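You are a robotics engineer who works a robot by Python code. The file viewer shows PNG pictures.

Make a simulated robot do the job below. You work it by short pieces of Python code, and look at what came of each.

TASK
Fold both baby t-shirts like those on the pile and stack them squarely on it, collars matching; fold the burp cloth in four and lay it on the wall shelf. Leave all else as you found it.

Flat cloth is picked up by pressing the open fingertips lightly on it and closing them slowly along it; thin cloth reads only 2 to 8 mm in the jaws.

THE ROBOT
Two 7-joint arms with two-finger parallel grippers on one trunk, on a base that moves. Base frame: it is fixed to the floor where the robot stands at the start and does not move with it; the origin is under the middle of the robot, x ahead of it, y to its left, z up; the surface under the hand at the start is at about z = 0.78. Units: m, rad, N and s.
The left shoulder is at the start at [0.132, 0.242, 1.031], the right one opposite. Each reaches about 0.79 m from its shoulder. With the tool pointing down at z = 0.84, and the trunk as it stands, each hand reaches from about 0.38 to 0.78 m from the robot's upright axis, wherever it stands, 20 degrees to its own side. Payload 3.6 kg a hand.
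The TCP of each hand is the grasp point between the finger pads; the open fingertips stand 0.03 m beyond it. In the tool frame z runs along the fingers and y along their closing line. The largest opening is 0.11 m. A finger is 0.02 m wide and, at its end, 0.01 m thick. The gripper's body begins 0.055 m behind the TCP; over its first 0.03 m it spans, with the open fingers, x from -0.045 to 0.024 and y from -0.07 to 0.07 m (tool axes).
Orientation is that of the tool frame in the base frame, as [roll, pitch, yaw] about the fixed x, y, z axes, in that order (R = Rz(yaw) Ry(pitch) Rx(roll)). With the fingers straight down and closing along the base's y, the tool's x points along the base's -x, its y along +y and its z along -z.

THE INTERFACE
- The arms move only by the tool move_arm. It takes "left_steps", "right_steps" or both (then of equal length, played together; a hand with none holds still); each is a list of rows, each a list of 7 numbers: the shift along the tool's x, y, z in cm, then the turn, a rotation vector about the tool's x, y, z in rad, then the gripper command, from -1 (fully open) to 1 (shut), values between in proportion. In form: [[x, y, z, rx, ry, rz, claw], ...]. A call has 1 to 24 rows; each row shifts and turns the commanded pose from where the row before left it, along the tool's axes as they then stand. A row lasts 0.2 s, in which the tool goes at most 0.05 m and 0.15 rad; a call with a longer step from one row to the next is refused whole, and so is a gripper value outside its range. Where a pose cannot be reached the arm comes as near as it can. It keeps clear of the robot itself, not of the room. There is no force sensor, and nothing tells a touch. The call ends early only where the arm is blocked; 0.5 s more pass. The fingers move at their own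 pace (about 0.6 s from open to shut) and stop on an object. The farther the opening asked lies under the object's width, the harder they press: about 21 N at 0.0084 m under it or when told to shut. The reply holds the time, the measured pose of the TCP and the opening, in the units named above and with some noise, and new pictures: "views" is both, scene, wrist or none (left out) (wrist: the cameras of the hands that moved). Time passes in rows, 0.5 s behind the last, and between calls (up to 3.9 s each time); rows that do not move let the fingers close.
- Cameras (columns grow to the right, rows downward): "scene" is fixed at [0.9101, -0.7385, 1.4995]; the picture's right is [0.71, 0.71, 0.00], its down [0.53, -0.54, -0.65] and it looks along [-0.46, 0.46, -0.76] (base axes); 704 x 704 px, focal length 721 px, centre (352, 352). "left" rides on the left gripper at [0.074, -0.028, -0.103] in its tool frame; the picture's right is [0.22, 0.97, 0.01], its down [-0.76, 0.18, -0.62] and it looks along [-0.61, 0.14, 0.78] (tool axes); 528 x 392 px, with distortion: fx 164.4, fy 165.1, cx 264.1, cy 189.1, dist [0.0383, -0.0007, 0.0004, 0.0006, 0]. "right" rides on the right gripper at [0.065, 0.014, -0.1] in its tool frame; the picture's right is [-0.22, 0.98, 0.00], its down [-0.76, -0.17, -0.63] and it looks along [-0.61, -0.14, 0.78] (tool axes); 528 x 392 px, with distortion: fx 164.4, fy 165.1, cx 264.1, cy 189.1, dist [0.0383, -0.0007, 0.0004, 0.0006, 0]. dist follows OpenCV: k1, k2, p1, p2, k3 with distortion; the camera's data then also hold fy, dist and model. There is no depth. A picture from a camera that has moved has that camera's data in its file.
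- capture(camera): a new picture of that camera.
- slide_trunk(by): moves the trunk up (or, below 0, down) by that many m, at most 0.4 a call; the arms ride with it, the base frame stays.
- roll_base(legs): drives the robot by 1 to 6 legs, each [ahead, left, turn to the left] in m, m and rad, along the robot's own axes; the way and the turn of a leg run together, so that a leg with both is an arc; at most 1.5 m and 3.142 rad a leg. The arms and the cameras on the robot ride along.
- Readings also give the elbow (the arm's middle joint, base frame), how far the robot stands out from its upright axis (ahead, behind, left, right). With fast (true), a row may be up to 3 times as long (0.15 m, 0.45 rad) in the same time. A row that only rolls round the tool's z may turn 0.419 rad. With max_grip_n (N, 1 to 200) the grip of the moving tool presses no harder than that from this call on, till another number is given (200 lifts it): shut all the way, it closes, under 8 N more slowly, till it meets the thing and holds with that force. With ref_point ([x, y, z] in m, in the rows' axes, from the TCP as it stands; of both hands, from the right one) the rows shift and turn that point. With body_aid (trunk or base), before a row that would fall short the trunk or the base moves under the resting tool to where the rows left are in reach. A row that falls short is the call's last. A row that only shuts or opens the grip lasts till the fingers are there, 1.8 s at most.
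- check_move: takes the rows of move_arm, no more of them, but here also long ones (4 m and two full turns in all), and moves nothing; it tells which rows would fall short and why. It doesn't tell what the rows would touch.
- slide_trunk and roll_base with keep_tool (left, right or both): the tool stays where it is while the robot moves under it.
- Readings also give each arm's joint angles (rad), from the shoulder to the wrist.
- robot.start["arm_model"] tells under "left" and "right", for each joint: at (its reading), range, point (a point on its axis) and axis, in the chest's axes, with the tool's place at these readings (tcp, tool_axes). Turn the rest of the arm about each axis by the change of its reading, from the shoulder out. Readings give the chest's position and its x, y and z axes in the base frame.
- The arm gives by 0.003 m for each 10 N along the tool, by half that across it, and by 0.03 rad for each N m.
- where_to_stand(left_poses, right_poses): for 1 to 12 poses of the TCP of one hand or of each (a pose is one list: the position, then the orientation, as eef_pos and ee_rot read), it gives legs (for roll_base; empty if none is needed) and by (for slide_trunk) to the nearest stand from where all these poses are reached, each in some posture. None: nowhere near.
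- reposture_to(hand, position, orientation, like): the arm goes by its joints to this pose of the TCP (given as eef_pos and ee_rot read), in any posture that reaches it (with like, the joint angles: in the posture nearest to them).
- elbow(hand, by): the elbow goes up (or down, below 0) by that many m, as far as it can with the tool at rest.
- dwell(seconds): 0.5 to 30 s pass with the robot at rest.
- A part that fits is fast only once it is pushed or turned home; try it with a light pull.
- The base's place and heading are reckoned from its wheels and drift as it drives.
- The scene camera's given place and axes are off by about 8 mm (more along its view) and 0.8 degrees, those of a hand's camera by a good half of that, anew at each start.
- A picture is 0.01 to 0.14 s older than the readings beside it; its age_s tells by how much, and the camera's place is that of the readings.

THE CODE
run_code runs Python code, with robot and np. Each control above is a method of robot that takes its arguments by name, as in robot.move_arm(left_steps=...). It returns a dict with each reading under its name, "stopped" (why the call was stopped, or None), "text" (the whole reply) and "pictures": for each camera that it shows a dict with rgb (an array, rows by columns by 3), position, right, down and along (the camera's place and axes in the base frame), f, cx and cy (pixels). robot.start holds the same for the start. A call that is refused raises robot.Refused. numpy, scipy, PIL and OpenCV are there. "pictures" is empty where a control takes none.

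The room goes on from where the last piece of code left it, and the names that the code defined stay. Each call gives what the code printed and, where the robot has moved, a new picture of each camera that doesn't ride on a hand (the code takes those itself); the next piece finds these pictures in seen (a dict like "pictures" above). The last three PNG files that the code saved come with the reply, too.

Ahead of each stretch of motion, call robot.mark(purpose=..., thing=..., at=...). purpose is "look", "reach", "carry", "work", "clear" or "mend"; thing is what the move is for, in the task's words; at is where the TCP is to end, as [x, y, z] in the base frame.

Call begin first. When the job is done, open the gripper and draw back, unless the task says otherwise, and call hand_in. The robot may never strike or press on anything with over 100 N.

Request:
begin()

```text
The code runs in /workdir/runs/start0.
t: 0.0
left_eef_pos: [0.3519, 0.0236, 1.0074]
left_ee_rot: [3.14, 0.005, 3.142]
left_grip_width: 0.1099
left_joint angles: [2.62, 0.314, -1.642, 2.094, 2.754, -1.66, 2.189]
left_elbow: [0.361, 0.3101, 1.2331]
right_eef_pos: [0.4017, -0.4028, 0.921]
right_ee_rot: [3.138, -0.003, 3.136]
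right_grip_width: 0.1099
right_joint angles: [1.712, -0.41, 1.1, 2.199, 0.36, 2.644, 0.271]
right_elbow: [0.4257, -0.1411, 0.9921]
trunk travel left (down, up): [-0.15, 0.613]
robot x, y, heading: [-0.0013, -0.0022, 0.002]
stands out: [0.49, 0.27, 0.37, 0.47]
chest position: [0.1134, -0.0002, 1.0367]
chest axes: [[0.9497, 0.0, -0.3132], [0.0, 1.0, 0.0001], [0.3132, 0.0, 0.9497]]
at 0 s; pictures: scene
```

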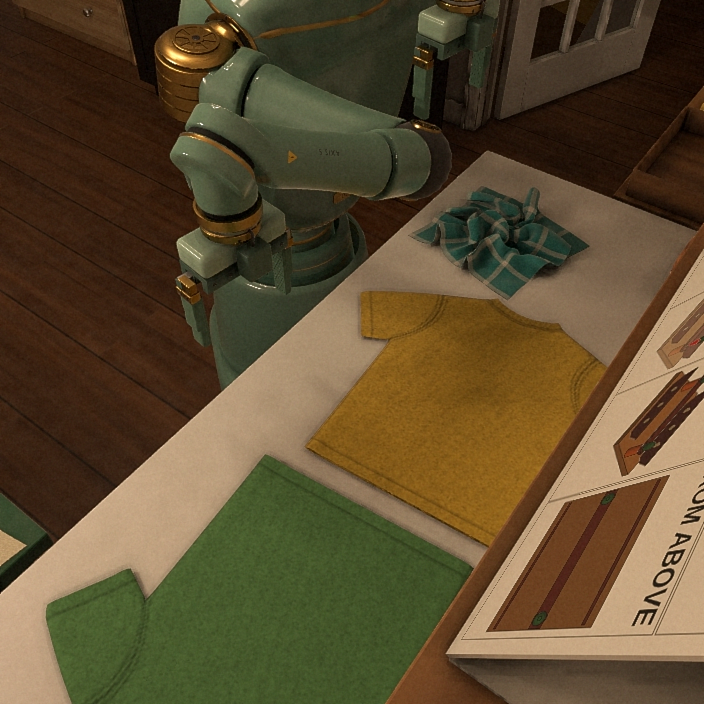

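```python
from PIL import Image
import json
print(robot.start.keys())
print(robot.start['text'] if 'text' in robot.start else '')
print(robot.start['arm_model'])
def save(p,name,scale=1):
    im=Image.fromarray(np.array(p['rgb']).astype(np.uint8))
    if scale!=1: im=im.resize((int(im.width*scale),int(im.height*scale)),Image.LANCZOS)
    im.save(name)
P={}
for c in ['left','right','scene']:
    r=robot.capture(camera=c)
    P[c]=r['pictures'][c]
    print(c,{k:v for k,v in P[c].items() if k!='rgb'})
    save(P[c],c+'0.png',2 )
```

```text
dict_keys(['stopped', 'text', 't', 'left_eef_pos', 'left_ee_rot', 'left_grip_width', 'left_joint angles', 'left_elbow', 'right_eef_pos', 'right_ee_rot', 'right_grip_width', 'right_joint angles', 'right_elbow', 'trunk travel left (down, up)', 'robot x, y, heading', 'stands out', 'chest position', 'chest axes', 'pictures', 'arm_model'])
t: 0.0
left_eef_pos: [0.3519, 0.0236, 1.0074]
left_ee_rot: [3.14, 0.005, 3.142]
left_grip_width: 0.1099
left_joint angles: [2.62, 0.314, -1.642, 2.094, 2.754, -1.66, 2.189]
left_elbow: [0.361, 0.3101, 1.2331]
right_eef_pos: [0.4017, -0.4028, 0.921]
right_ee_rot: [3.138, -0.003, 3.136]
right_grip_width: 0.1099
right_joint angles: [1.712, -0.41, 1.1, 2.199, 0.36, 2.644, 0.271]
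right_elbow: [0.4257, -0.1411, 0.9921]
trunk travel left (down, up): [-0.15, 0.613]
robot x, y, heading: [-0.0013, -0.0022, 0.002]
stands out: [0.49, 0.27, 0.37, 0.47]
chest position: [0.1134, -0.0002, 1.0367]
chest axes: [[0.9497, 0.0, -0.3132], [0.0, 1.0, 0.0001], [0.3132, 0.0, 0.9497]]
{'left': {'at': [2.61904, 0.31416, -1.64305, 2.09387, 2.75483, -1.65963, 2.18864], 'range': [[-1.15192, 2.96706], [-0.40143, 2.56563], [-2.56563, 2.56563], [0.03491, 2.51327], [-2.86234, 2.86234], [-2.86234, 2.86234], [-3.00197, 3.00197]], 'point': [[0.0192, 0.1737, 0.0001], [0.0192, 0.2418, 0.0001], [0.0636, 0.2707, 0.0773], [0.1735, 0.3105, 0.264], [0.1841, 0.2146, 0.2688], [0.1744, 0.0234, 0.2273], [0.1919, 0.0234, 0.1752]], 'axis': [[0.0, -1.0, 0.0], [-0.8668, 0.0, 0.4986], [-0.4742, -0.309, -0.8244], [0.8535, 0.0686, -0.5166], [0.0495, 0.9761, 0.2115], [-0.8291, 0.5005, 0.2491], [-0.3191, -0.001, 0.9477]], 'slides': [False, False, False, False, False, False, False], 'tcp': [0.235, 0.0236, 0.0473], 'tool_axes': [[-0.9477, -0.0008, -0.3191], [-0.0011, 1.0, 0.0007], [0.3191, 0.001, -0.9477]]}, 'right': {'at': [1.71287, -0.41033, 1.09938, 2.19929, 0.35954, 2.64487, 0.27], 'range': [[-1.15192, 2.96706], [-0.40143, 2.56563], [-2.56563, 2.56563], [0.03491, 2.51327], [-2.86234, 2.86234], [-2.86234, 2.86234], [-3.00197, 3.00197]], 'point': [[0.0192, -0.1736, 0.0001], [0.0192, -0.2417, 0.0001], [0.1042, -0.2043, 0.0123], [0.3108, -0.141, 0.0554], [0.3094, -0.2281, 0.0973], [0.2503, -0.4035, 0.1615], [0.2674, -0.4033, 0.1092]], 'axis': [[0.0, -1.0, 0.0], [0.1423, -0.0001, -0.9898], [0.9077, 0.3989, 0.1304], [0.306, -0.4165, -0.8561], [-0.3014, -0.8953, 0.3279], [0.3725, -0.8335, -0.4081], [0.3107, 0.0042, -0.9505]], 'slides': [False, False, False, False, False, False, False], 'tcp': [0.3093,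 -0.4027, -0.0191], 'tool_axes': [[-0.9505, 0.0044, -0.3106], [0.0029, 1.0, 0.0053], [0.3107, 0.0042, -0.9505]]}}
left {'position': array([ 0.2773, -0.0038,  1.1111]), 'right': array([-0.2236,  0.9746, -0.0043]), 'down': array([0.758 , 0.1767, 0.6279]), 'along': array([ 0.6127,  0.1371, -0.7783]), 'f': 164.4, 'cx': 264.1, 'cy': 189.1, 'fy': 165.1, 'dist': array([ 0.0383, -0.0007,  0.0004,  0.0006,  0.    ]), 'model': 'radial', 'age_s': 0.106}
right {'position': array([ 0.3372, -0.3887,  1.0214]), 'right': array([0.2272, 0.9739, 0.0032]), 'down': array([ 0.7609, -0.1795,  0.6235]), 'along': array([ 0.6077, -0.1391, -0.7818]), 'f': 164.4, 'cx': 264.1, 'cy': 189.1, 'fy': 165.1, 'dist': array([ 0.0383, -0.0007,  0.0004,  0.0006,  0.    ]), 'model': 'radial', 'age_s': 0.105}
scene {'position': array([ 0.9101, -0.7385,  1.4995]), 'right': array([0.7083, 0.7059, 0.    ]), 'down': array([ 0.5337, -0.5355, -0.6545]), 'along': array([-0.462 ,  0.4636, -0.7561]), 'f': 721.0, 'cx': 352.0, 'cy': 352.0, 'age_s': 0.111}
at 0 s; pictures: left0.png, right0.png, scene0.png
```

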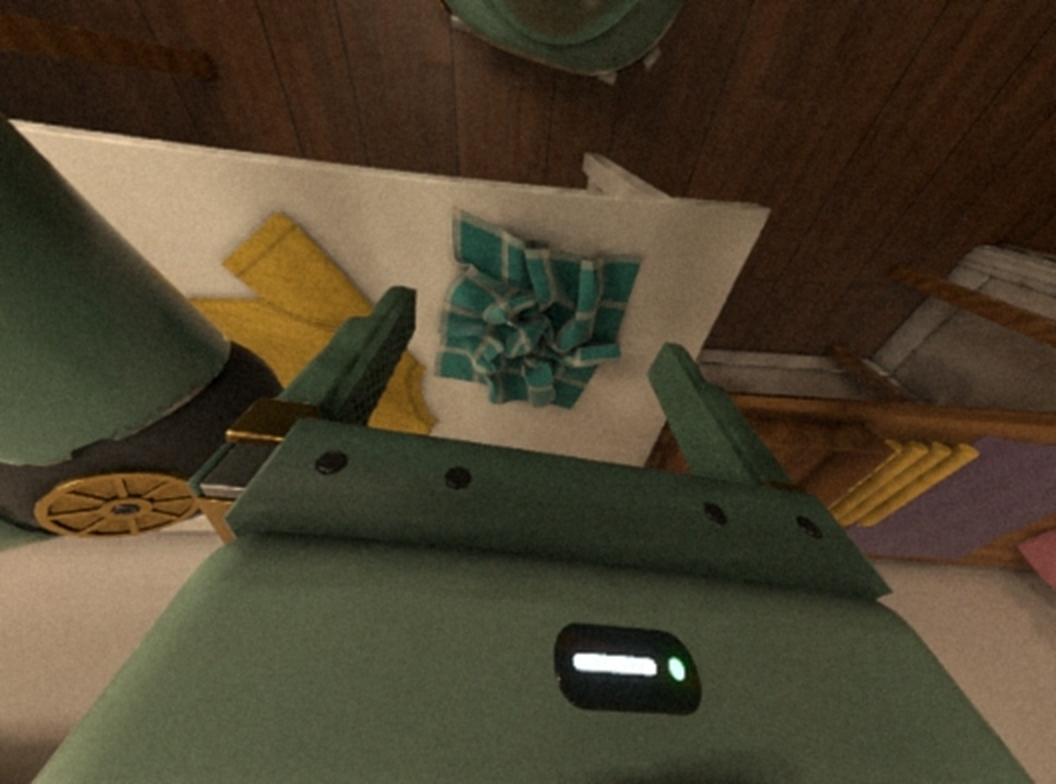

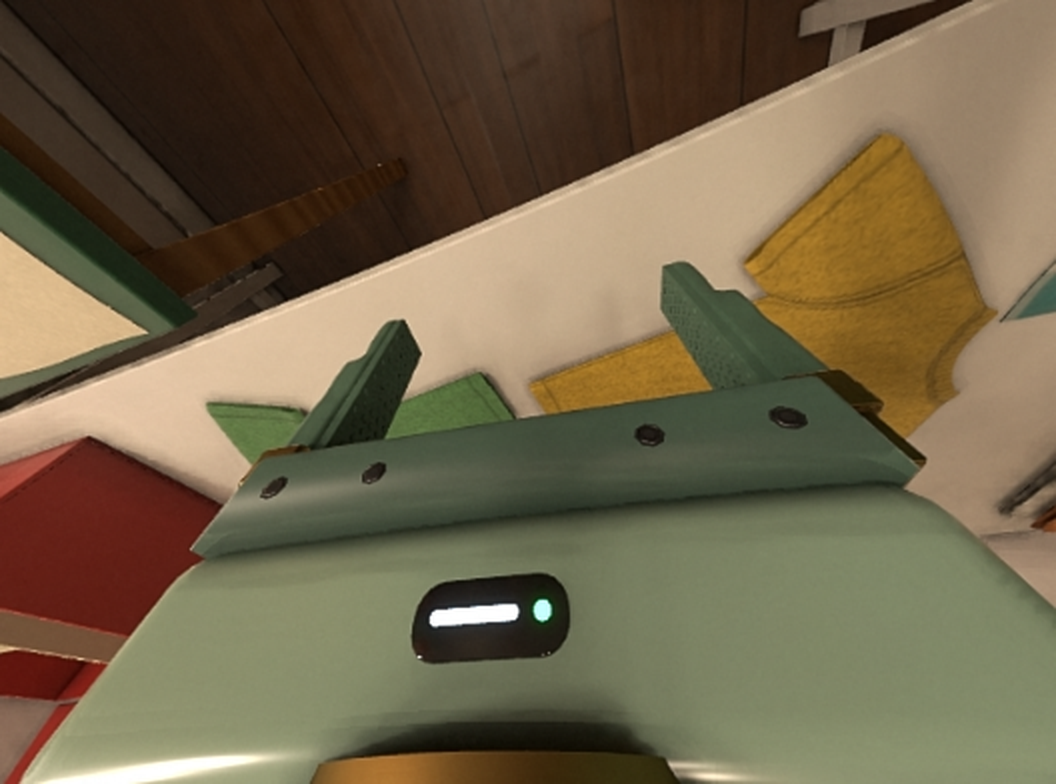

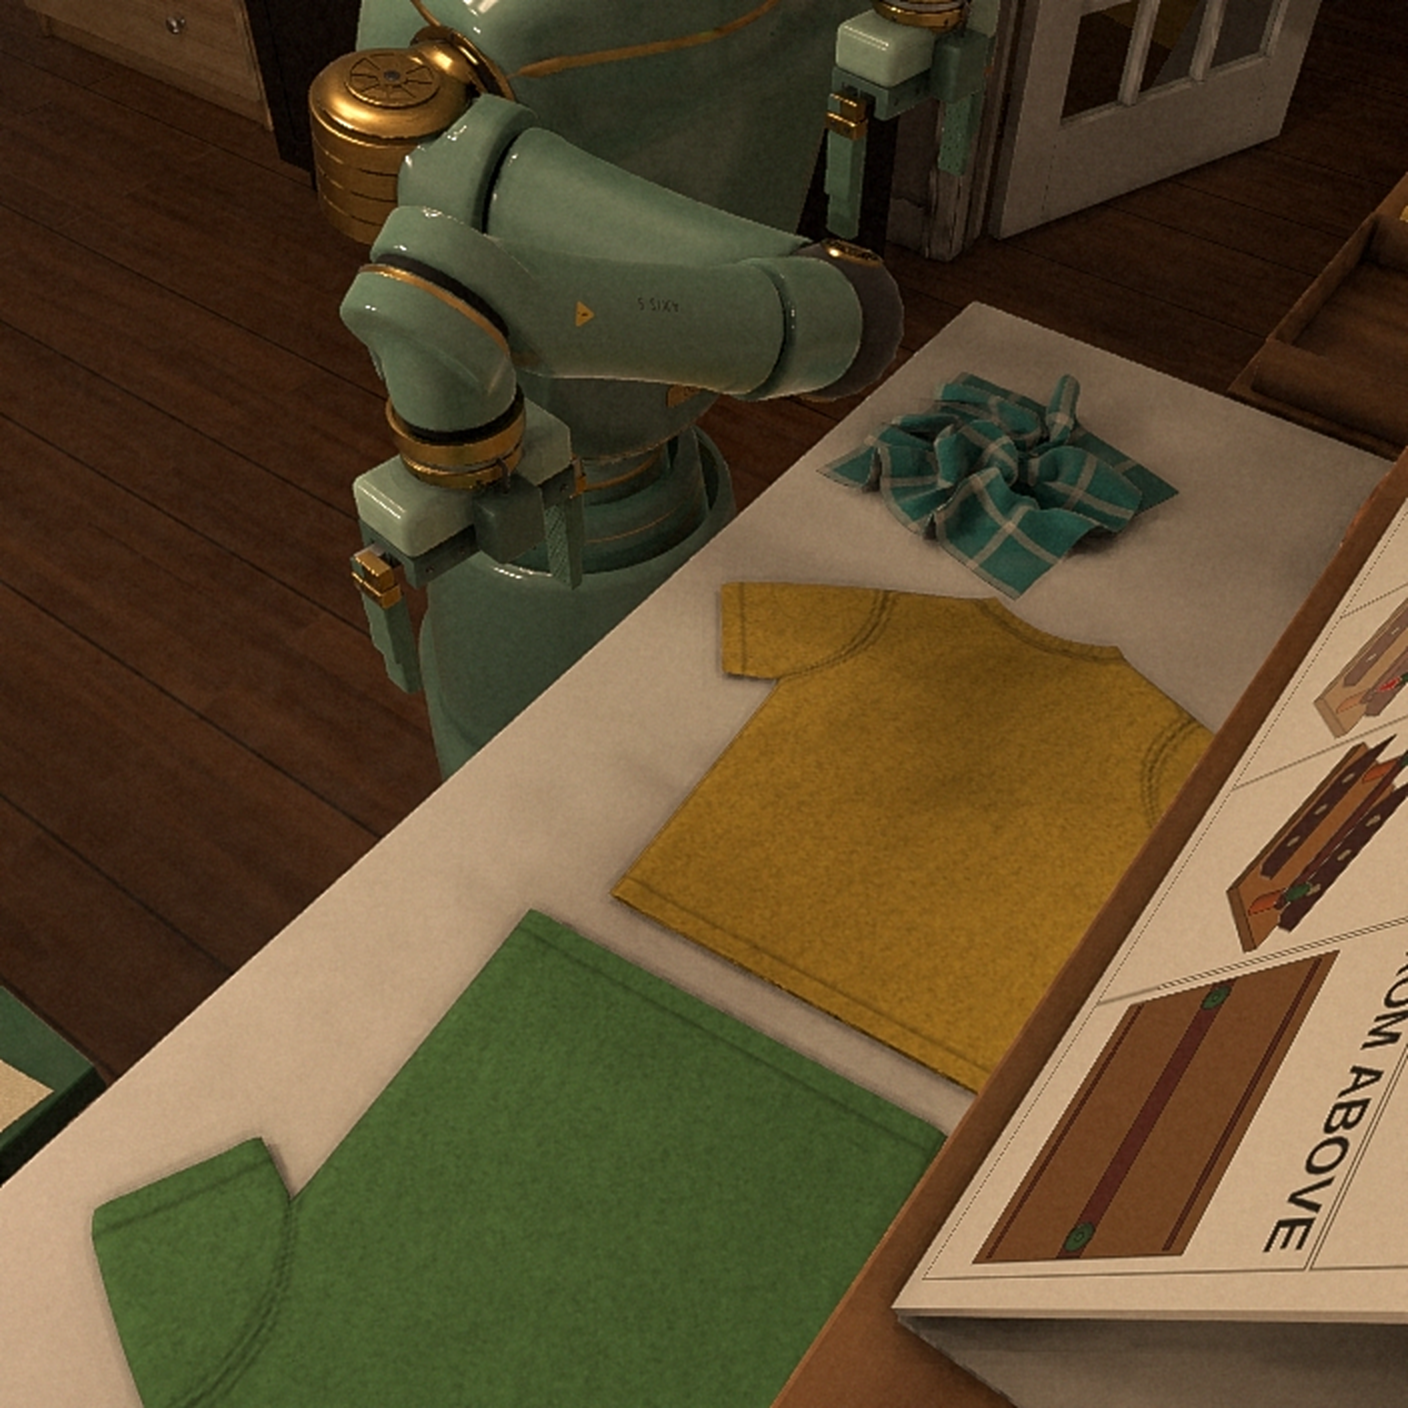

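```python
import cv2
from scipy.spatial.transform import Rotation as Rot
def proj(p,X):
    X=np.asarray(X,float); d=X-p['position']
    z=d@p['along']; x=(d@p['right'])/z; y=(d@p['down'])/z
    if 'dist' in p and p['dist'] is not None:
        k1,k2,p1,p2,k3=p['dist']; r2=x*x+y*y
        rad=1+k1*r2+k2*r2**2+k3*r2**3
        x,y=x*rad+2*p1*x*y+p2*(r2+2*x*x), y*rad+p1*(r2+2*y*y)+2*p2*x*y
        z=np.where(r2>12,-1,z)
    u=p['cx']+p['f']*x; v=p['cy']+p.get('fy',p['f'])*y
    return np.stack([u,v,z],-1)
def ray(p,u,v):
    if 'dist' in p and p['dist'] is not None:
        K=np.array([[p['f'],0,p['cx']],[0,p['fy'],p['cy']],[0,0,1]])
        x,y=cv2.undistortPointsIter(np.array([[[u,v]]],float),K,np.array(p['dist']),None,None,(3,50,1e-9))[0,0]
    else:
        x=(u-p['cx'])/p['f']; y=(v-p['cy'])/p['f']
    d=p['along']+x*p['right']+y*p['down']
    return d/np.linalg.norm(d)
def unp(p,u,v,z=0.78):
    d=ray(p,u,v); t=(z-p['position'][2])/d[2]
    return p['position']+t*d
def tri(obs):
    A=np.zeros((3,3));b=np.zeros(3)
    for p,u,v in obs:
        d=ray(p,u,v);M=np.eye(3)-np.outer(d,d);A+=M;b+=M@p['position']
    X=np.linalg.solve(A,b)
    return X,[np.linalg.norm((np.eye(3)-np.outer(ray(p,u,v),ray(p,u,v)))@(X-p['position'])) for p,u,v in obs]
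def ortho(p,x0,x1,y0,y1,z=0.78,res=0.001,name=None,grid=0.05,gain=1.0,pts=None):
    # up = +x, left = +y
    xs=np.arange(x1,x0,-res); ys=np.arange(y1,y0,-res)
    Y,X=np.meshgrid(ys,xs)
    W=np.stack([X,Y,np.full_like(X,z)],-1)
    q=proj(p,W)
    u=q[...,0].astype(np.float32);v=q[...,1].astype(np.float32)
    u[q[...,2]<=0]=-100
    im=cv2.remap(np.array(p['rgb']).astype(np.uint8),u,v,cv2.INTER_CUBIC)
    im=np.clip(im*float(gain),0,255).astype(np.uint8)
    if grid:
        ov=im.copy()
        for x in np.arange(np.ceil(x0/grid)*grid,x1,grid):
            r=int(round((x1-x)/res)); cv2.line(ov,(0,r),(im.shape[1],r),(255,255,255),1)
        for y in np.arange(np.ceil(y0/grid)*grid,y1,grid):
            c=int(round((y1-y)/res)); cv2.line(ov,(c,0),(c,im.shape[0]),(255,255,255),1)
        im=cv2.addWeighted(ov,0.25,im,0.75,0)
        for x in np.arange(np.ceil(x0/grid)*grid,x1,grid):
            r=int(round((x1-x)/res)); cv2.putText(im,'%.2f'%x,(2,r-2),0,0.4,(0,255,255),1)
        for y in np.arange(np.ceil(y0/grid)*grid,y1,grid):
            c=int(round((y1-y)/res)); cv2.putText(im,'%.2f'%y,(c+2,12),0,0.4,(0,255,255),1)
    if pts is not None:
        for q in pts:
            cv2.circle(im,(int(round((y1-q[1])/res)),int(round((x1-q[0])/res))),4,(255,0,0),1)
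    if name: Image.fromarray(im).save(name)
    return im
ortho(P['scene'],0.2,1.0,-0.9,0.5,name='o1.png',gain=1.4)
ortho(P['left'],0.1,1.3,-0.4,1.6,res=0.0015,grid=0.1,name='o2.png',gain=1.4)
ortho(P['right'],0.0,1.0,-1.5,0.3,res=0.0015,grid=0.1,name='o3.png',gain=1.2)
```

```text
at 0 s; pictures: o1.png, o2.png, o3.png
```

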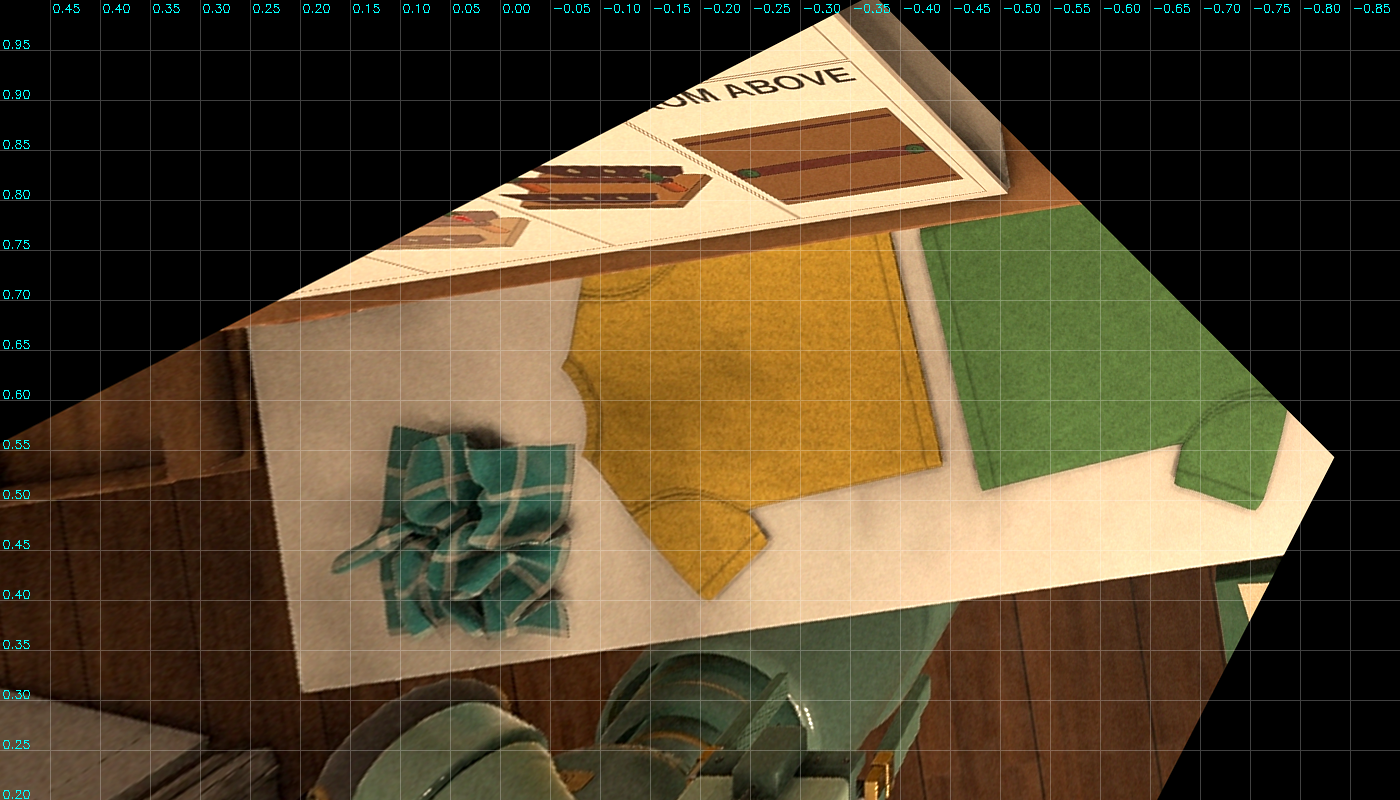

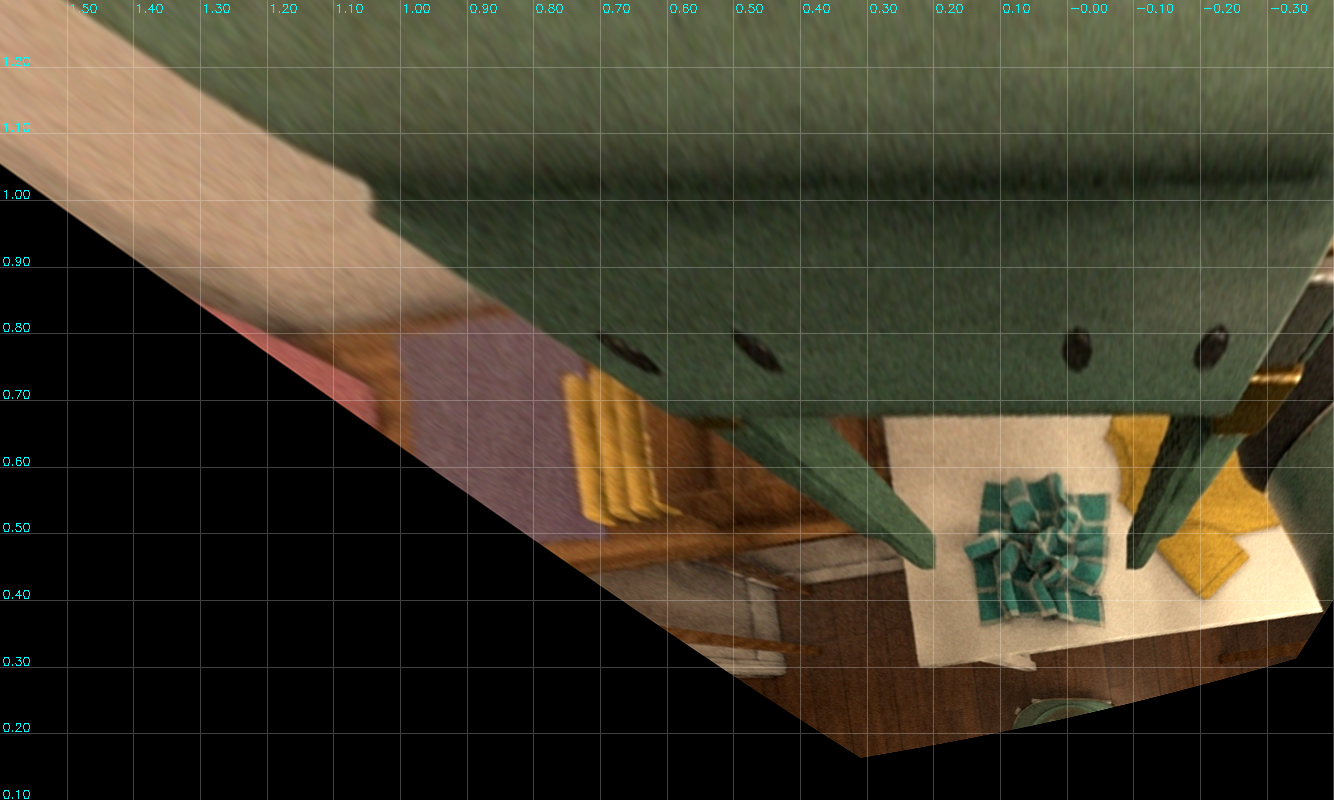

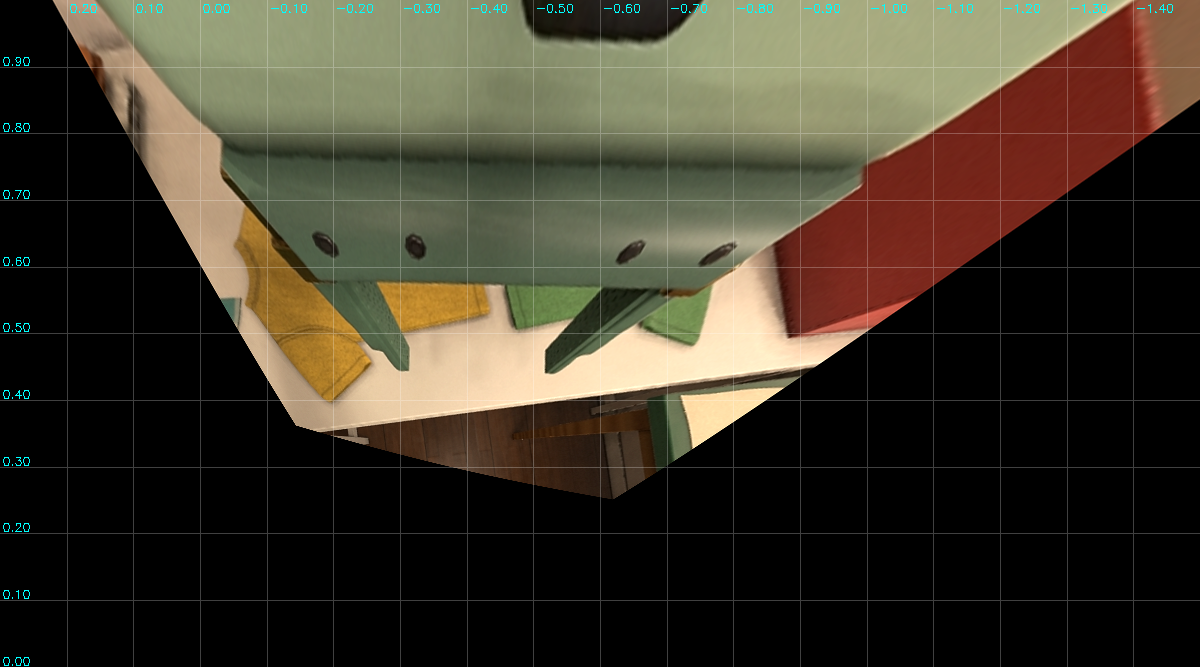

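```python
R0=np.diag([-1.,1.,-1.])
def Rd(yaw=0,pitch=0,roll=0):
    # degrees; yaw about z, pitch>0: fingers lean forward, roll>0: fingers lean to the left
    return (Rot.from_euler('z',yaw,degrees=True)*Rot.from_euler('y',-pitch,degrees=True)*Rot.from_euler('x',roll,degrees=True)).as_matrix()@R0
def eul(R): return Rot.from_matrix(R).as_euler('xyz').tolist()
S={'last':robot.start}
GR={'left':-1.,'right':-1.}
def pose(h,r=None):
    r=r or S['last']
    return np.array(r[h+'_eef_pos'],float),Rot.from_euler('xyz',r[h+'_ee_rot']).as_matrix()
def rows_from(p,R,seq):
    rows=[]
    for (q,Q,g) in seq:
        d=R.T@(np.asarray(q)-p)*100; w=Rot.from_matrix(R.T@Q).as_rotvec()
        rows.append([*map(float,d),*map(float,w),float(np.clip(g,-1,1))]); p,R=np.asarray(q,float),Q
    return rows
def interp(a,b,t):
    w=Rot.from_matrix(a[1].T@b[1]).as_rotvec()
    return (a[0]+(np.asarray(b[0])-a[0])*t, a[1]@Rot.from_rotvec(w*t).as_matrix(), a[2]+(b[2]-a[2])*t)
def nsteps(a,b,v=0.04,w=0.12):
    return max(1,int(np.ceil(max(np.linalg.norm(np.asarray(b[0])-a[0])/v,Rot.from_matrix(a[1].T@b[1]).magnitude()/w))))
def cur(h):
    p,R=pose(h); return (p,R,GR[h])
def show(r):
    for h in ['left','right']:
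        print(h,np.round(r[h+'_eef_pos'],4),np.round(r[h+'_ee_rot'],3),'w',r[h+'_grip_width'],'elb',np.round(r[h+'_elbow'],3),'q',np.round(r[h+'_joint angles'],2))
    print('t',r['t'],'stopped',r['stopped'],'base',r['robot x, y, heading'],'trunk',r['trunk travel left (down, up)'],'chest',r['chest position'])
tl=(np.array([0.40,0.33,1.22]),Rd(35,30),-1)
tr=(np.array([0.40,-0.40,1.22]),Rd(8,32),-1)
n=max(nsteps(cur('left'),tl),nsteps(cur('right'),tr))
L=rows_from(*pose('left'),[interp(cur('left'),tl,(i+1)/n) for i in range(n)])
Rr=rows_from(*pose('right'),[interp(cur('right'),tr,(i+1)/n) for i in range(n)])
r=robot.check_move(left_steps=L,right_steps=Rr); print(n,r)
```

```text
10 {'stopped': None, 'text': 'left hand would fall short: row 3, 4, 5, 6, 8 (row 3: joint 5 at its end (1 is at the shoulder); short by 0.029 m and 0.052 rad; another posture of the arm reaches the last pose; with body_aid the robot looks for a place from which the rows are in reach)', 'left hand would fall short': 'row 3, 4, 5, 6, 8 (row 3: joint 5 at its end (1 is at the shoulder); short by 0.029 m and 0.052 rad; another posture of the arm reaches the last pose; with body_aid the robot looks for a place from which the rows are in reach)', 'pictures': {}}
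at 0 s; pictures: scene
```

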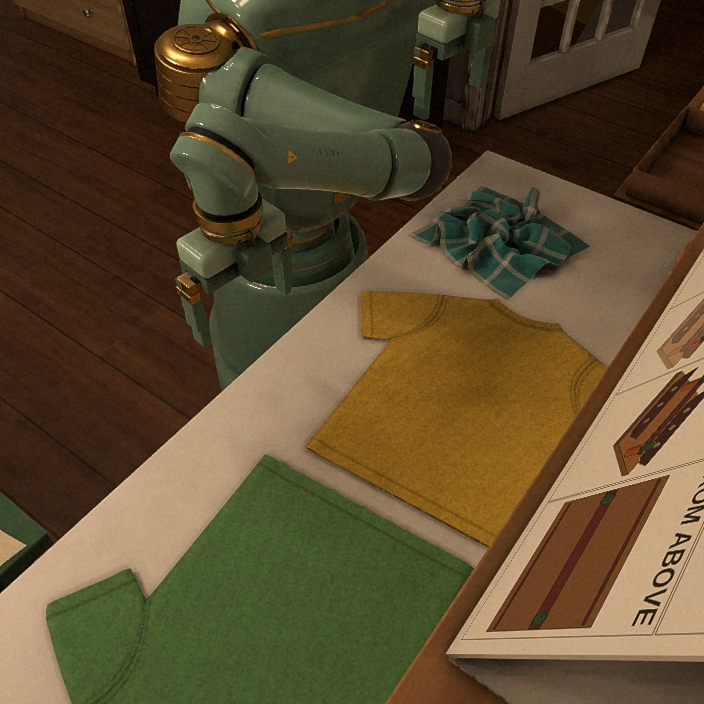

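```python
from scipy.optimize import least_squares
AM=robot.start['arm_model']
def chest(r=None):
    r=r or S['last']; return np.array(r['chest position']),np.array(r['chest axes']).T
def fk(h,q,ch=None,allp=False):
    m=AM[h]; c,C=ch or chest()
    R=np.eye(3);t=np.zeros(3);pts=[]
    for i in range(7):
        a=np.array(m['axis'][i]);a/=np.linalg.norm(a);p=np.array(m['point'][i])
        pts.append(c+C@(R@p+t))
        Ri=Rot.from_rotvec(a*(q[i]-m['at'][i])).as_matrix()
        t=t+R@(p-Ri@p);R=R@Ri
    P_=c+C@(R@np.array(m['tcp'])+t); RR=C@R@np.array(m['tool_axes']).T
    return (P_,RR,np.array(pts)) if allp else (P_,RR)
for h in ['left','right']:
    p,R,pts=fk(h,robot.start[h+'_joint angles'],allp=True); print(p,eul(R));print(pts.round(3))
    print('zero',fk(h,np.zeros(7),allp=True))
def ik(h,p,R,q0,ch=None,reg=0.003):
    lo,hi=np.array(AM[h]['range']).T
    def f(q):
        a,A=fk(h,q,ch); return np.r_[a-p,0.3*Rot.from_matrix(A@R.T).as_rotvec(),reg*(q-q0)]
    s=least_squares(f,np.clip(q0,lo+0.021,hi-0.021),bounds=(lo+0.02,hi-0.02))
    return s.x,np.linalg.norm(s.fun[:6])
rng=np.random.default_rng(0)
def sols(h,p,R,n=40,ch=None):
    lo,hi=np.array(AM[h]['range']).T;out=[]
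    for i in range(n):
        q,e=ik(h,p,R,rng.uniform(lo+.3,hi-.3),ch,reg=0.001)
        if e<0.002: out.append((np.min(np.minimum(q-lo,hi-q)),q,fk(h,q,ch,True)[2][3]))
    out.sort(key=lambda x:-x[0]);return out
for h,p in [('left',[0.55,0.15,0.82]),('right',[0.55,-0.15,0.82])]:
    for m,q,e in sols(h,np.array(p),Rd(0),30)[:20]: print(h,round(m,2),q.round(2),e.round(2))
```

```text
[0.3514103  0.02326441 1.00841962] [3.14092817990037, 0.008501352414906016, 3.141543558410434]
[[0.132 0.174 1.031]
 [0.132 0.242 1.031]
 [0.198 0.27  1.09 ]
 [0.361 0.31  1.233]
 [0.372 0.214 1.235]
 [0.35  0.023 1.198]
 [0.35  0.023 1.143]]
zero (array([-0.11536783,  0.24155567,  0.28057435]), array([[-9.49833706e-01, -1.07589341e-04, -3.12730797e-01],
       [-7.26449306e-05,  1.00000084e+00, -7.97678618e-05],
       [ 3.12731499e-01,  6.66016010e-05, -9.49834136e-01]]), array([[ 0.13166556,  0.1735    ,  1.0307989 ],
       [ 0.13166556,  0.2416    ,  1.03080571],
       [ 0.10239586,  0.24156525,  0.94186805],
       [ 0.06183879,  0.24149262,  0.72536114],
       [ 0.00526497,  0.24150404,  0.64705508],
       [-0.05606667,  0.24150693,  0.461009  ],
       [-0.07319008,  0.24150143,  0.40878331]]))
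[ 0.40097014 -0.40302028  0.92127047] [3.1371817667255892, -0.0042381269199458504, 3.1366564736208136]
[[ 0.132 -0.174  1.031]
 [ 0.132 -0.242  1.031]
 [ 0.216 -0.205  1.016]
 [ 0.426 -0.141  0.992]
 [ 0.438 -0.228  1.032]
 [ 0.402 -0.404  1.111]
 [ 0.402 -0.404  1.056]]
zero (array([-0.11530502, -0.24179171,  0.28023081]), array([[-9.49867462e-01,  7.41575116e-05, -3.12535643e-01],
       [ 8.21257258e-05,  1.00001825e+00,  4.30427968e-05],
       [ 3.12598948e-01,  5.41939945e-05, -9.49920087e-01]]), array([[ 0.13166556, -0.1738    ,  1.03076417],
       [ 0.13166556, -0.2419    ,  1.03075736],
       [ 0.10237873, -0.2418596 ,  0.94179055],
       [ 0.06182415, -0.24182614,  0.72521594],
       [ 0.00527871, -0.24180861,  0.64681428],
       [-0.05588567, -0.24180181,  0.46069748],
       [-0.07308704, -0.24183049,  0.40842965]]))
left 0.74 [ 1.82  0.62 -1.54  1.76  2.13 -1.91  1.75] [0.4  0.4  1.01]
left 0.73 [ 1.65  0.6  -1.32  1.76  2.13 -2.13  1.85] [0.4  0.39 0.97]
left 0.46 [ 1.94  0.61 -1.71  1.75 -2.09  1.75 -2.55] [0.4  0.4  1.04]
left 0.44 [ 2.25  0.52 -2.13  1.75 -1.69  1.37 -2.44] [0.4  0.37 1.12]
left 0.3 [ 2.34  0.46 -2.26  1.75 -1.55  1.25 -2.43] [0.4  0.36 1.14]
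left 0.1 [ 1.33  0.46 -0.87  1.75  2.31 -2.76  2.21] [0.39 0.36 0.89]
left 0.04 [ 2.51  0.29 -2.53  1.75 -1.21  0.99 -2.49] [0.39 0.32 1.19]
left 0.02 [-1.1   2.55  1.3   1.75  2.16 -1.64  1.62] [0.4  0.39 1.07]
left 0.02 [ 2.52  0.28 -2.55  1.76  2.48 -0.97  1.16] [0.39 0.31 1.19]
left 0.02 [-1.1   2.55  1.3   1.76  2.16 -1.63  1.62] [0.4  0.39 1.07]
left 0.02 [-1.13  2.54  1.35  1.75  2.15 -1.68  1.64] [0.4  0.4  1.06]
left 0.02 [-1.1   2.55  1.3   1.75 -1.97  1.64 -2.5 ] [0.4  0.39 1.07]
right 0.74 [ 1.8   0.62 -1.52  1.76  2.12 -1.93  1.76] [ 0.4  -0.4   1.01]
right 0.74 [ 1.8   0.62 -1.52  1.76  2.12 -1.93  1.76] [ 0.4  -0.4   1.01]
right 0.74 [ 1.82  0.62 -1.55  1.76  2.13 -1.9   1.75] [ 0.4  -0.4   1.01]
right 0.73 [ 1.66  0.6  -1.33  1.76  2.13 -2.11  1.84] [ 0.4  -0.39  0.98]
right 0.72 [ 1.98  0.61 -1.76  1.76  2.14 -1.71  1.66] [ 0.4  -0.4   1.05]
right 0.72 [ 1.99  0.61 -1.78  1.76  2.15 -1.7   1.65] [ 0.4  -0.4   1.05]
right 0.51 [ 1.51  0.55 -1.12  1.76  2.16 -2.35  1.96] [ 0.4  -0.38  0.94]
right 0.43 [ 1.46  0.54 -1.07  1.76  2.18 -2.43  2.  ] [ 0.39 -0.38  0.93]
right 0.4 [ 2.28  0.5  -2.17  1.76  2.24 -1.34  1.46] [ 0.4  -0.37  1.12]
right 0.39 [ 2.29  0.5  -2.18  1.76 -1.65  1.33 -2.43] [ 0.4  -0.37  1.13]
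right 0.37 [ 1.43  0.52 -1.02  1.76  2.2  -2.5   2.04] [ 0.39 -0.38  0.92]
right 0.32 [ 1.41  0.51 -0.99  1.76  2.21 -2.54  2.07] [ 0.39 -0.37  0.91]
right 0.22 [ 2.4   0.41 -2.35  1.76  2.32 -1.17  1.34] [ 0.4  -0.35  1.16]
right 0.02 [ 2.52  0.28 -2.55  1.75 -1.18  0.97 -2.5 ] [ 0.39 -0.31  1.19]
right 0.02 [-1.1   2.55  1.3   1.76 -1.97  1.64 -2.5 ] [ 0.4  -0.39  1.07]
right 0.02 [-1.1   2.55  1.3   1.76 -1.97  1.64 -2.5 ] [ 0.4  -0.39  1.07]
right 0.02 [-1.1   2.55  1.3   1.76 -1.97  1.64 -2.5 ] [ 0.4  -0.39  1.07]
right 0.02 [-1.1   2.55  1.3   1.76  2.15 -1.64  1.62] [ 0.4  -0.39  1.07]
at 0 s; pictures: none, as the robot has not moved
```

```python
QN=np.array([1.8,0.62,-1.52,1.76,2.12,-1.93,1.76])
for h,t in [('left',(np.array([0.47,0.36,1.15]),Rd(35,32))),('right',(np.array([0.46,-0.36,1.15]),Rd(8,35)))]:
    q0=np.array(S['last'][h+'_joint angles'])
    q,e=ik(h,t[0],t[1],QN); print(h,q.round(2),e)
    for s in np.linspace(0,1,9):
        p,R,pts=fk(h,q0+(q-q0)*s,allp=True); print(round(s,2),p.round(2),R[:,2].round(2),'elb',pts[3].round(2),'wr',pts[5].round(2))
    for m,q,e in sols(h,t[0],t[1],20)[:8]: print(h,round(m,2),q.round(2),e.round(2))
```

```text
left [ 2.93  1.07 -1.83  1.96  2.68 -2.5   2.34] 0.00010644431358689657
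0.0 [0.35 0.02 1.01] [ 0.01  0.   -1.  ] elb [0.36 0.31 1.23] wr [0.35 0.02 1.2 ]
0.12 [0.38 0.05 1.03] [ 0.1   0.02 -0.99] elb [0.35 0.34 1.24] wr [0.37 0.05 1.22]
0.25 [0.41 0.09 1.05] [ 0.18  0.05 -0.98] elb [0.33 0.37 1.24] wr [0.38 0.08 1.24]
0.38 [0.44 0.13 1.07] [ 0.25  0.08 -0.96] elb [0.32 0.39 1.23] wr [0.39 0.11 1.26]
0.5 [0.45 0.17 1.09] [ 0.31  0.12 -0.94] elb [0.3  0.42 1.23] wr [0.39 0.15 1.27]
0.62 [0.46 0.22 1.11] [ 0.36  0.17 -0.92] elb [0.28 0.44 1.22] wr [0.4  0.19 1.29]
0.75 [0.47 0.26 1.13] [ 0.4   0.21 -0.89] elb [0.26 0.46 1.21] wr [0.4  0.22 1.3 ]
0.88 [0.47 0.31 1.14] [ 0.42  0.26 -0.87] elb [0.24 0.48 1.19] wr [0.39 0.26 1.31]
1.0 [0.47 0.36 1.15] [ 0.43  0.3  -0.85] elb [0.23 0.5  1.18] wr [0.39 0.3  1.31]
left 0.2 [ 0.38  2.37  0.48  1.96  2.52 -1.75  1.76] [0.14 0.45 1.26]
left 0.04 [ 2.93  1.07 -1.83  1.96  2.68 -2.5   2.34] [0.23 0.5  1.18]
left 0.02 [ 0.47  2.55  0.28  1.96  2.57 -1.51  1.57] [0.12 0.41 1.29]
left 0.02 [ 0.47  2.55  0.28  1.96 -1.46  1.51 -2.46] [0.12 0.41 1.29]
left 0.02 [ 0.47  2.55  0.28  1.96  2.57 -1.51  1.57] [0.12 0.41 1.29]
left 0.02 [ 0.47  2.55  0.28  1.96 -1.46  1.51 -2.46] [0.12 0.41 1.29]
left 0.02 [ 2.95  1.07 -1.85  1.95 -2.41  2.48 -2.76] [0.22 0.5  1.18]
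left 0.02 [ 0.47  2.55  0.28  1.96  2.57 -1.51  1.57] [0.12 0.41 1.29]
right [ 2.41  1.28 -1.14  1.99  2.63 -2.35  1.5 ] 5.124418194548698e-05
0.0 [ 0.4  -0.4   0.92] [-0.  0. -1.] elb [ 0.43 -0.14  0.99] wr [ 0.4  -0.4   1.11]
0.12 [ 0.33 -0.51  1.05] [-0.14 -0.53 -0.84] elb [ 0.44 -0.2   1.02] wr [ 0.36 -0.41  1.2 ]
0.25 [ 0.23 -0.56  1.22] [-0.41 -0.87 -0.29] elb [ 0.44 -0.26  1.06] wr [ 0.31 -0.39  1.28]
0.38 [ 0.14 -0.47  1.4 ] [-0.68 -0.62  0.39] elb [ 0.43 -0.32  1.08] wr [ 0.27 -0.36  1.32]
0.5 [ 0.13 -0.3   1.49] [-0.64  0.11  0.76] elb [ 0.41 -0.37  1.11] wr [ 0.26 -0.32  1.35]
0.62 [ 0.23 -0.15  1.48] [-0.17  0.77  0.61] elb [ 0.37 -0.42  1.12] wr [ 0.26 -0.29  1.36]
0.75 [ 0.37 -0.12  1.37] [0.41 0.9  0.1 ] elb [ 0.33 -0.47  1.13] wr [ 0.29 -0.29  1.35]
0.88 [ 0.45 -0.21  1.25] [ 0.69  0.55 -0.47] elb [ 0.28 -0.5   1.12] wr [ 0.32 -0.32  1.34]
1.0 [ 0.46 -0.36  1.15] [ 0.57  0.08 -0.82] elb [ 0.23 -0.53  1.1 ] wr [ 0.35 -0.38  1.31]
right 0.16 [ 2.19  1.24 -0.87  1.99  2.71 -2.51  1.64] [ 0.24 -0.53  1.09]
right 0.02 [ 2.95  1.3  -1.76  1.99  2.56 -2.09  1.31] [ 0.19 -0.53  1.13]
right 0.02 [ 0.68  2.55 -0.03  1.99 -0.92  1.12  2.91] [ 0.07 -0.42  1.28]
right 0.02 [ 0.68  2.55 -0.03  1.99 -0.92  1.12  2.91] [ 0.07 -0.42  1.28]
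right 0.02 [-0.4   1.84  1.62  1.99 -2.1   2.18  2.98] [ 0.2  -0.54  1.12]
right 0.02 [-0.4   1.84  1.62  1.99 -2.1   2.18  2.98] [ 0.2  -0.54  1.12]
right 0.02 [ 0.68  2.55 -0.03  1.99 -0.92  1.12  2.91] [ 0.07 -0.42  1.28]
right 0.02 [ 0.68  2.55 -0.03  1.99 -0.92  1.12  2.91] [ 0.07 -0.42  1.28]
at 0 s; pictures: none, as the robot has not moved
```

```python
def upd(r):
    S['last']=r; return r
tl=(np.array([0.52,0.36,1.10]),Rd(35,32),-1)
n=nsteps(cur('left'),tl)
L=rows_from(*pose('left'),[interp(cur('left'),tl,(i+1)/n) for i in range(n)])
r=robot.check_move(left_steps=L); print(r['text'])
print(ik('left',tl[0],tl[1],np.array(S['last']['left_joint angles'])))
for p,R in [([0.52,-0.36,1.08],Rd(8,35)),([0.50,-0.36,1.08],Rd(8,40))]:
    for m,q,e in sols('right',np.array(p),R,20)[:5]: print(round(m,2),q.round(2),e.round(2))
```

```text
every row is in reach
(array([ 2.80601675,  1.05358154, -1.91074334,  1.94076575,  2.36788729,
       -2.21434267,  2.15043879]), np.float64(2.8423738504893417e-05))
0.51 [-0.28  1.84  1.17  2.01  2.24 -1.73  1.1 ] [ 0.2  -0.54  1.12]
0.51 [ 0.28  2.05  0.44  2.01  2.28 -1.35  0.88] [ 0.16 -0.51  1.18]
0.5 [ 2.24  1.3  -1.25  2.01  2.25 -1.98  1.23] [ 0.23 -0.54  1.08]
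0.49 [ 0.31  2.08  0.39  2.01  2.29 -1.31  0.85] [ 0.16 -0.51  1.19]
0.28 [ 0.41  2.28  0.15  2.01  2.4  -1.06  0.65] [ 0.14 -0.47  1.24]
0.38 [ 0.06  1.78  0.86  2.13  2.17 -1.62  1.09] [ 0.17 -0.54  1.11]
0.38 [ 1.61  1.27 -0.49  2.13  2.26 -2.18  1.37] [ 0.24 -0.54  1.03]
0.38 [ 2.21  1.4  -1.19  2.13  2.2  -1.89  1.22] [ 0.2  -0.54  1.07]
0.27 [ 0.58  2.3   0.01  2.13  2.32 -0.92  0.64] [ 0.11 -0.47  1.24]
0.03 [ 0.4   1.9   0.42  2.13 -1.77  1.42 -2.97] [ 0.15 -0.53  1.15]
at 0 s; pictures: scene
```

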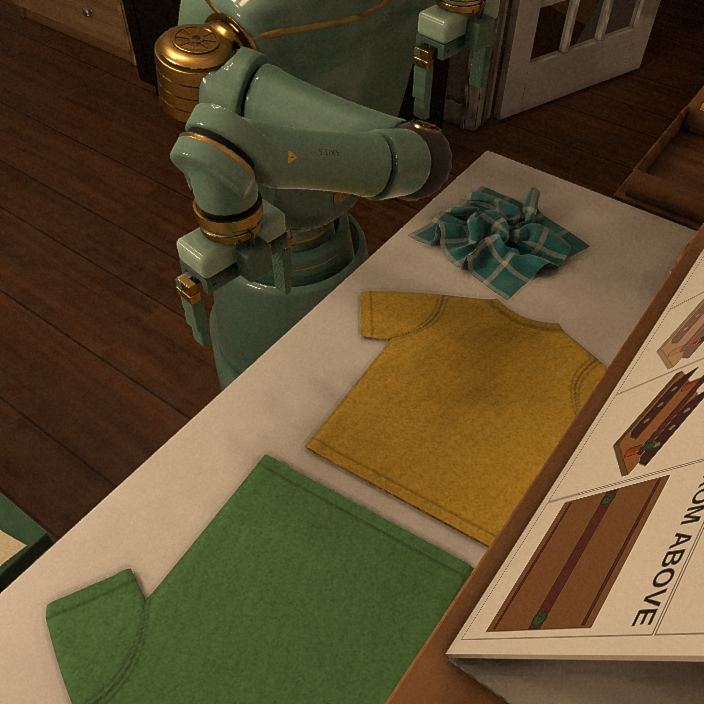

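```python
robot.mark(purpose='look',thing='pile of folded t-shirts',at=tl[0].tolist())
r=upd(robot.move_arm(left_steps=L,views='wrist')); show(r)
P['l1']=robot.capture(camera='left')['pictures']['left']
save(P['l1'],'l1.png',2.5)
```

```text
left [0.5198 0.3604 1.1002] [-3.138  0.552 -2.529] w 0.1099 elb [0.253 0.501 1.158] q [ 2.74  1.06 -1.83  1.94  2.4  -2.28  2.19]
right [ 0.402  -0.4028  0.9207] [ 3.137e+00 -3.000e-03  3.136e+00] w 0.1099 elb [ 0.426 -0.141  0.992] q [ 1.72 -0.41  1.1   2.2   0.36  2.64  0.27]
t 2.5 stopped None base [-0.0013, -0.0022, 0.002] trunk [-0.15, 0.613] chest [0.1137, 0.0, 1.0357]
at 2 s; pictures: scene, l1.png
```

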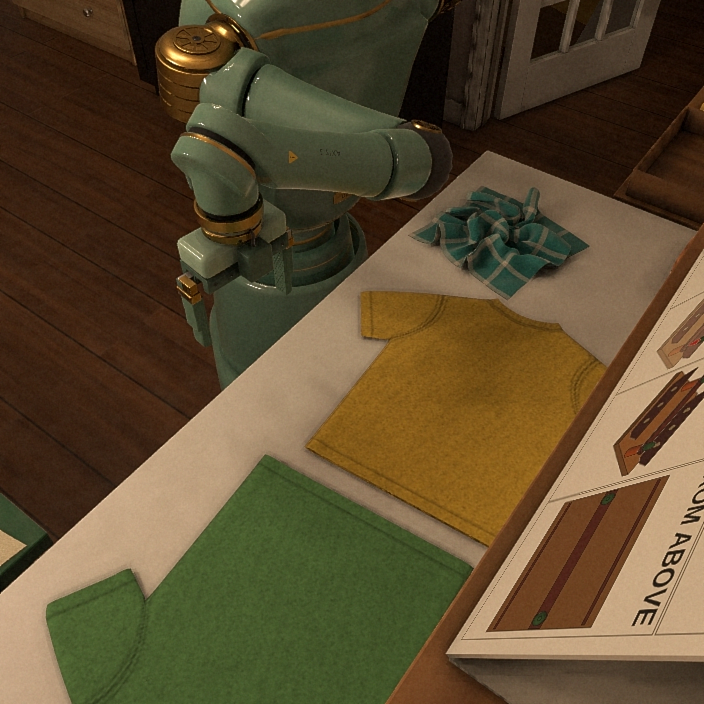

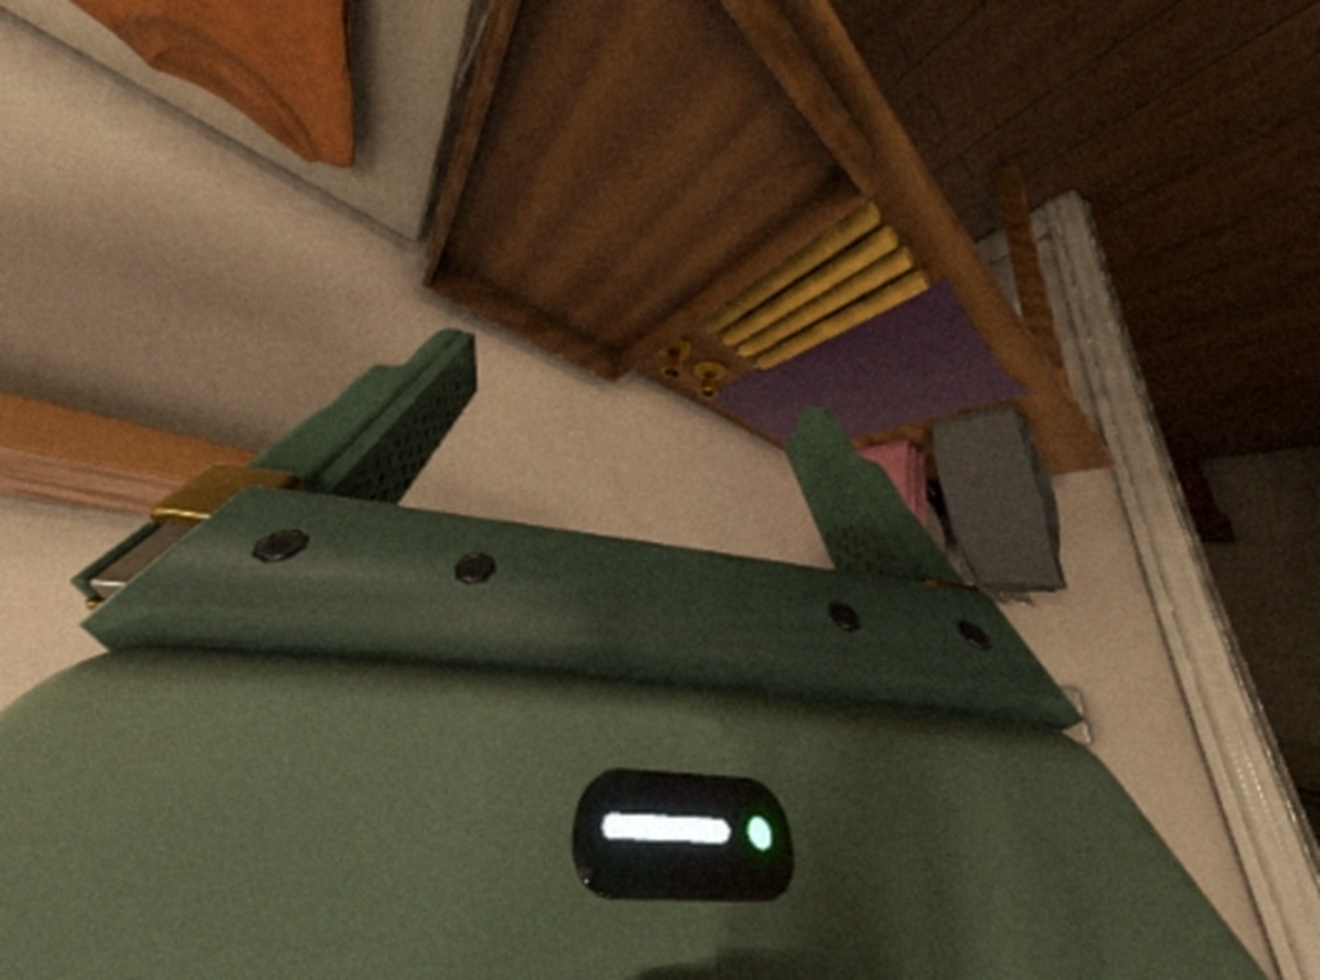

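```python
ortho(P['l1'],0.4,1.1,-0.3,0.6,z=0.78,name='o1.png',gain=1.4)
for uv in [(345,165),(305,160),(420,245),(0,18)]:
    print(uv,unp(P['l1'],uv[0]/2.5,uv[1]/2.5,0.78).round(3),unp(P['l1'],uv[0]/2.5,uv[1]/2.5,0.81).round(3))
for uv in [(0,392),(280,443),(0,445),(160,487),(0,493),(140,513)]:
    d=ray(P['l1'],uv[0]/2.5,uv[1]/2.5);o=P['l1']['position'];n=np.array([.99,.138,0])
    print(uv,[(o+d*(k-o@n)/(d@n)).round(3) for k in (0.755,0.93)])
```

```text
(345, 165) [0.879 0.247 0.78 ] [0.843 0.25  0.81 ]
(305, 160) [0.905 0.221 0.78 ] [0.868 0.226 0.81 ]
(420, 245) [0.918 0.323 0.78 ] [0.879 0.32  0.81 ]
(0, 18) [0.966 0.057 0.78 ] [0.924 0.076 0.81 ]
(0, 392) [array([0.733, 0.21 , 1.094]), array([0.917, 0.164, 1.058])]
(280, 443) [array([0.723, 0.286, 1.087]), array([0.899, 0.287, 1.046])]
(0, 445) [array([0.732, 0.217, 1.114]), array([0.915, 0.176, 1.09 ])]
(160, 487) [array([0.727, 0.258, 1.119]), array([0.906, 0.242, 1.098])]
(0, 493) [array([0.731, 0.224, 1.131]), array([0.913, 0.187, 1.118])]
(140, 513) [array([0.727, 0.257, 1.131]), array([0.906, 0.24 , 1.118])]
at 2 s; pictures: o1.png
```

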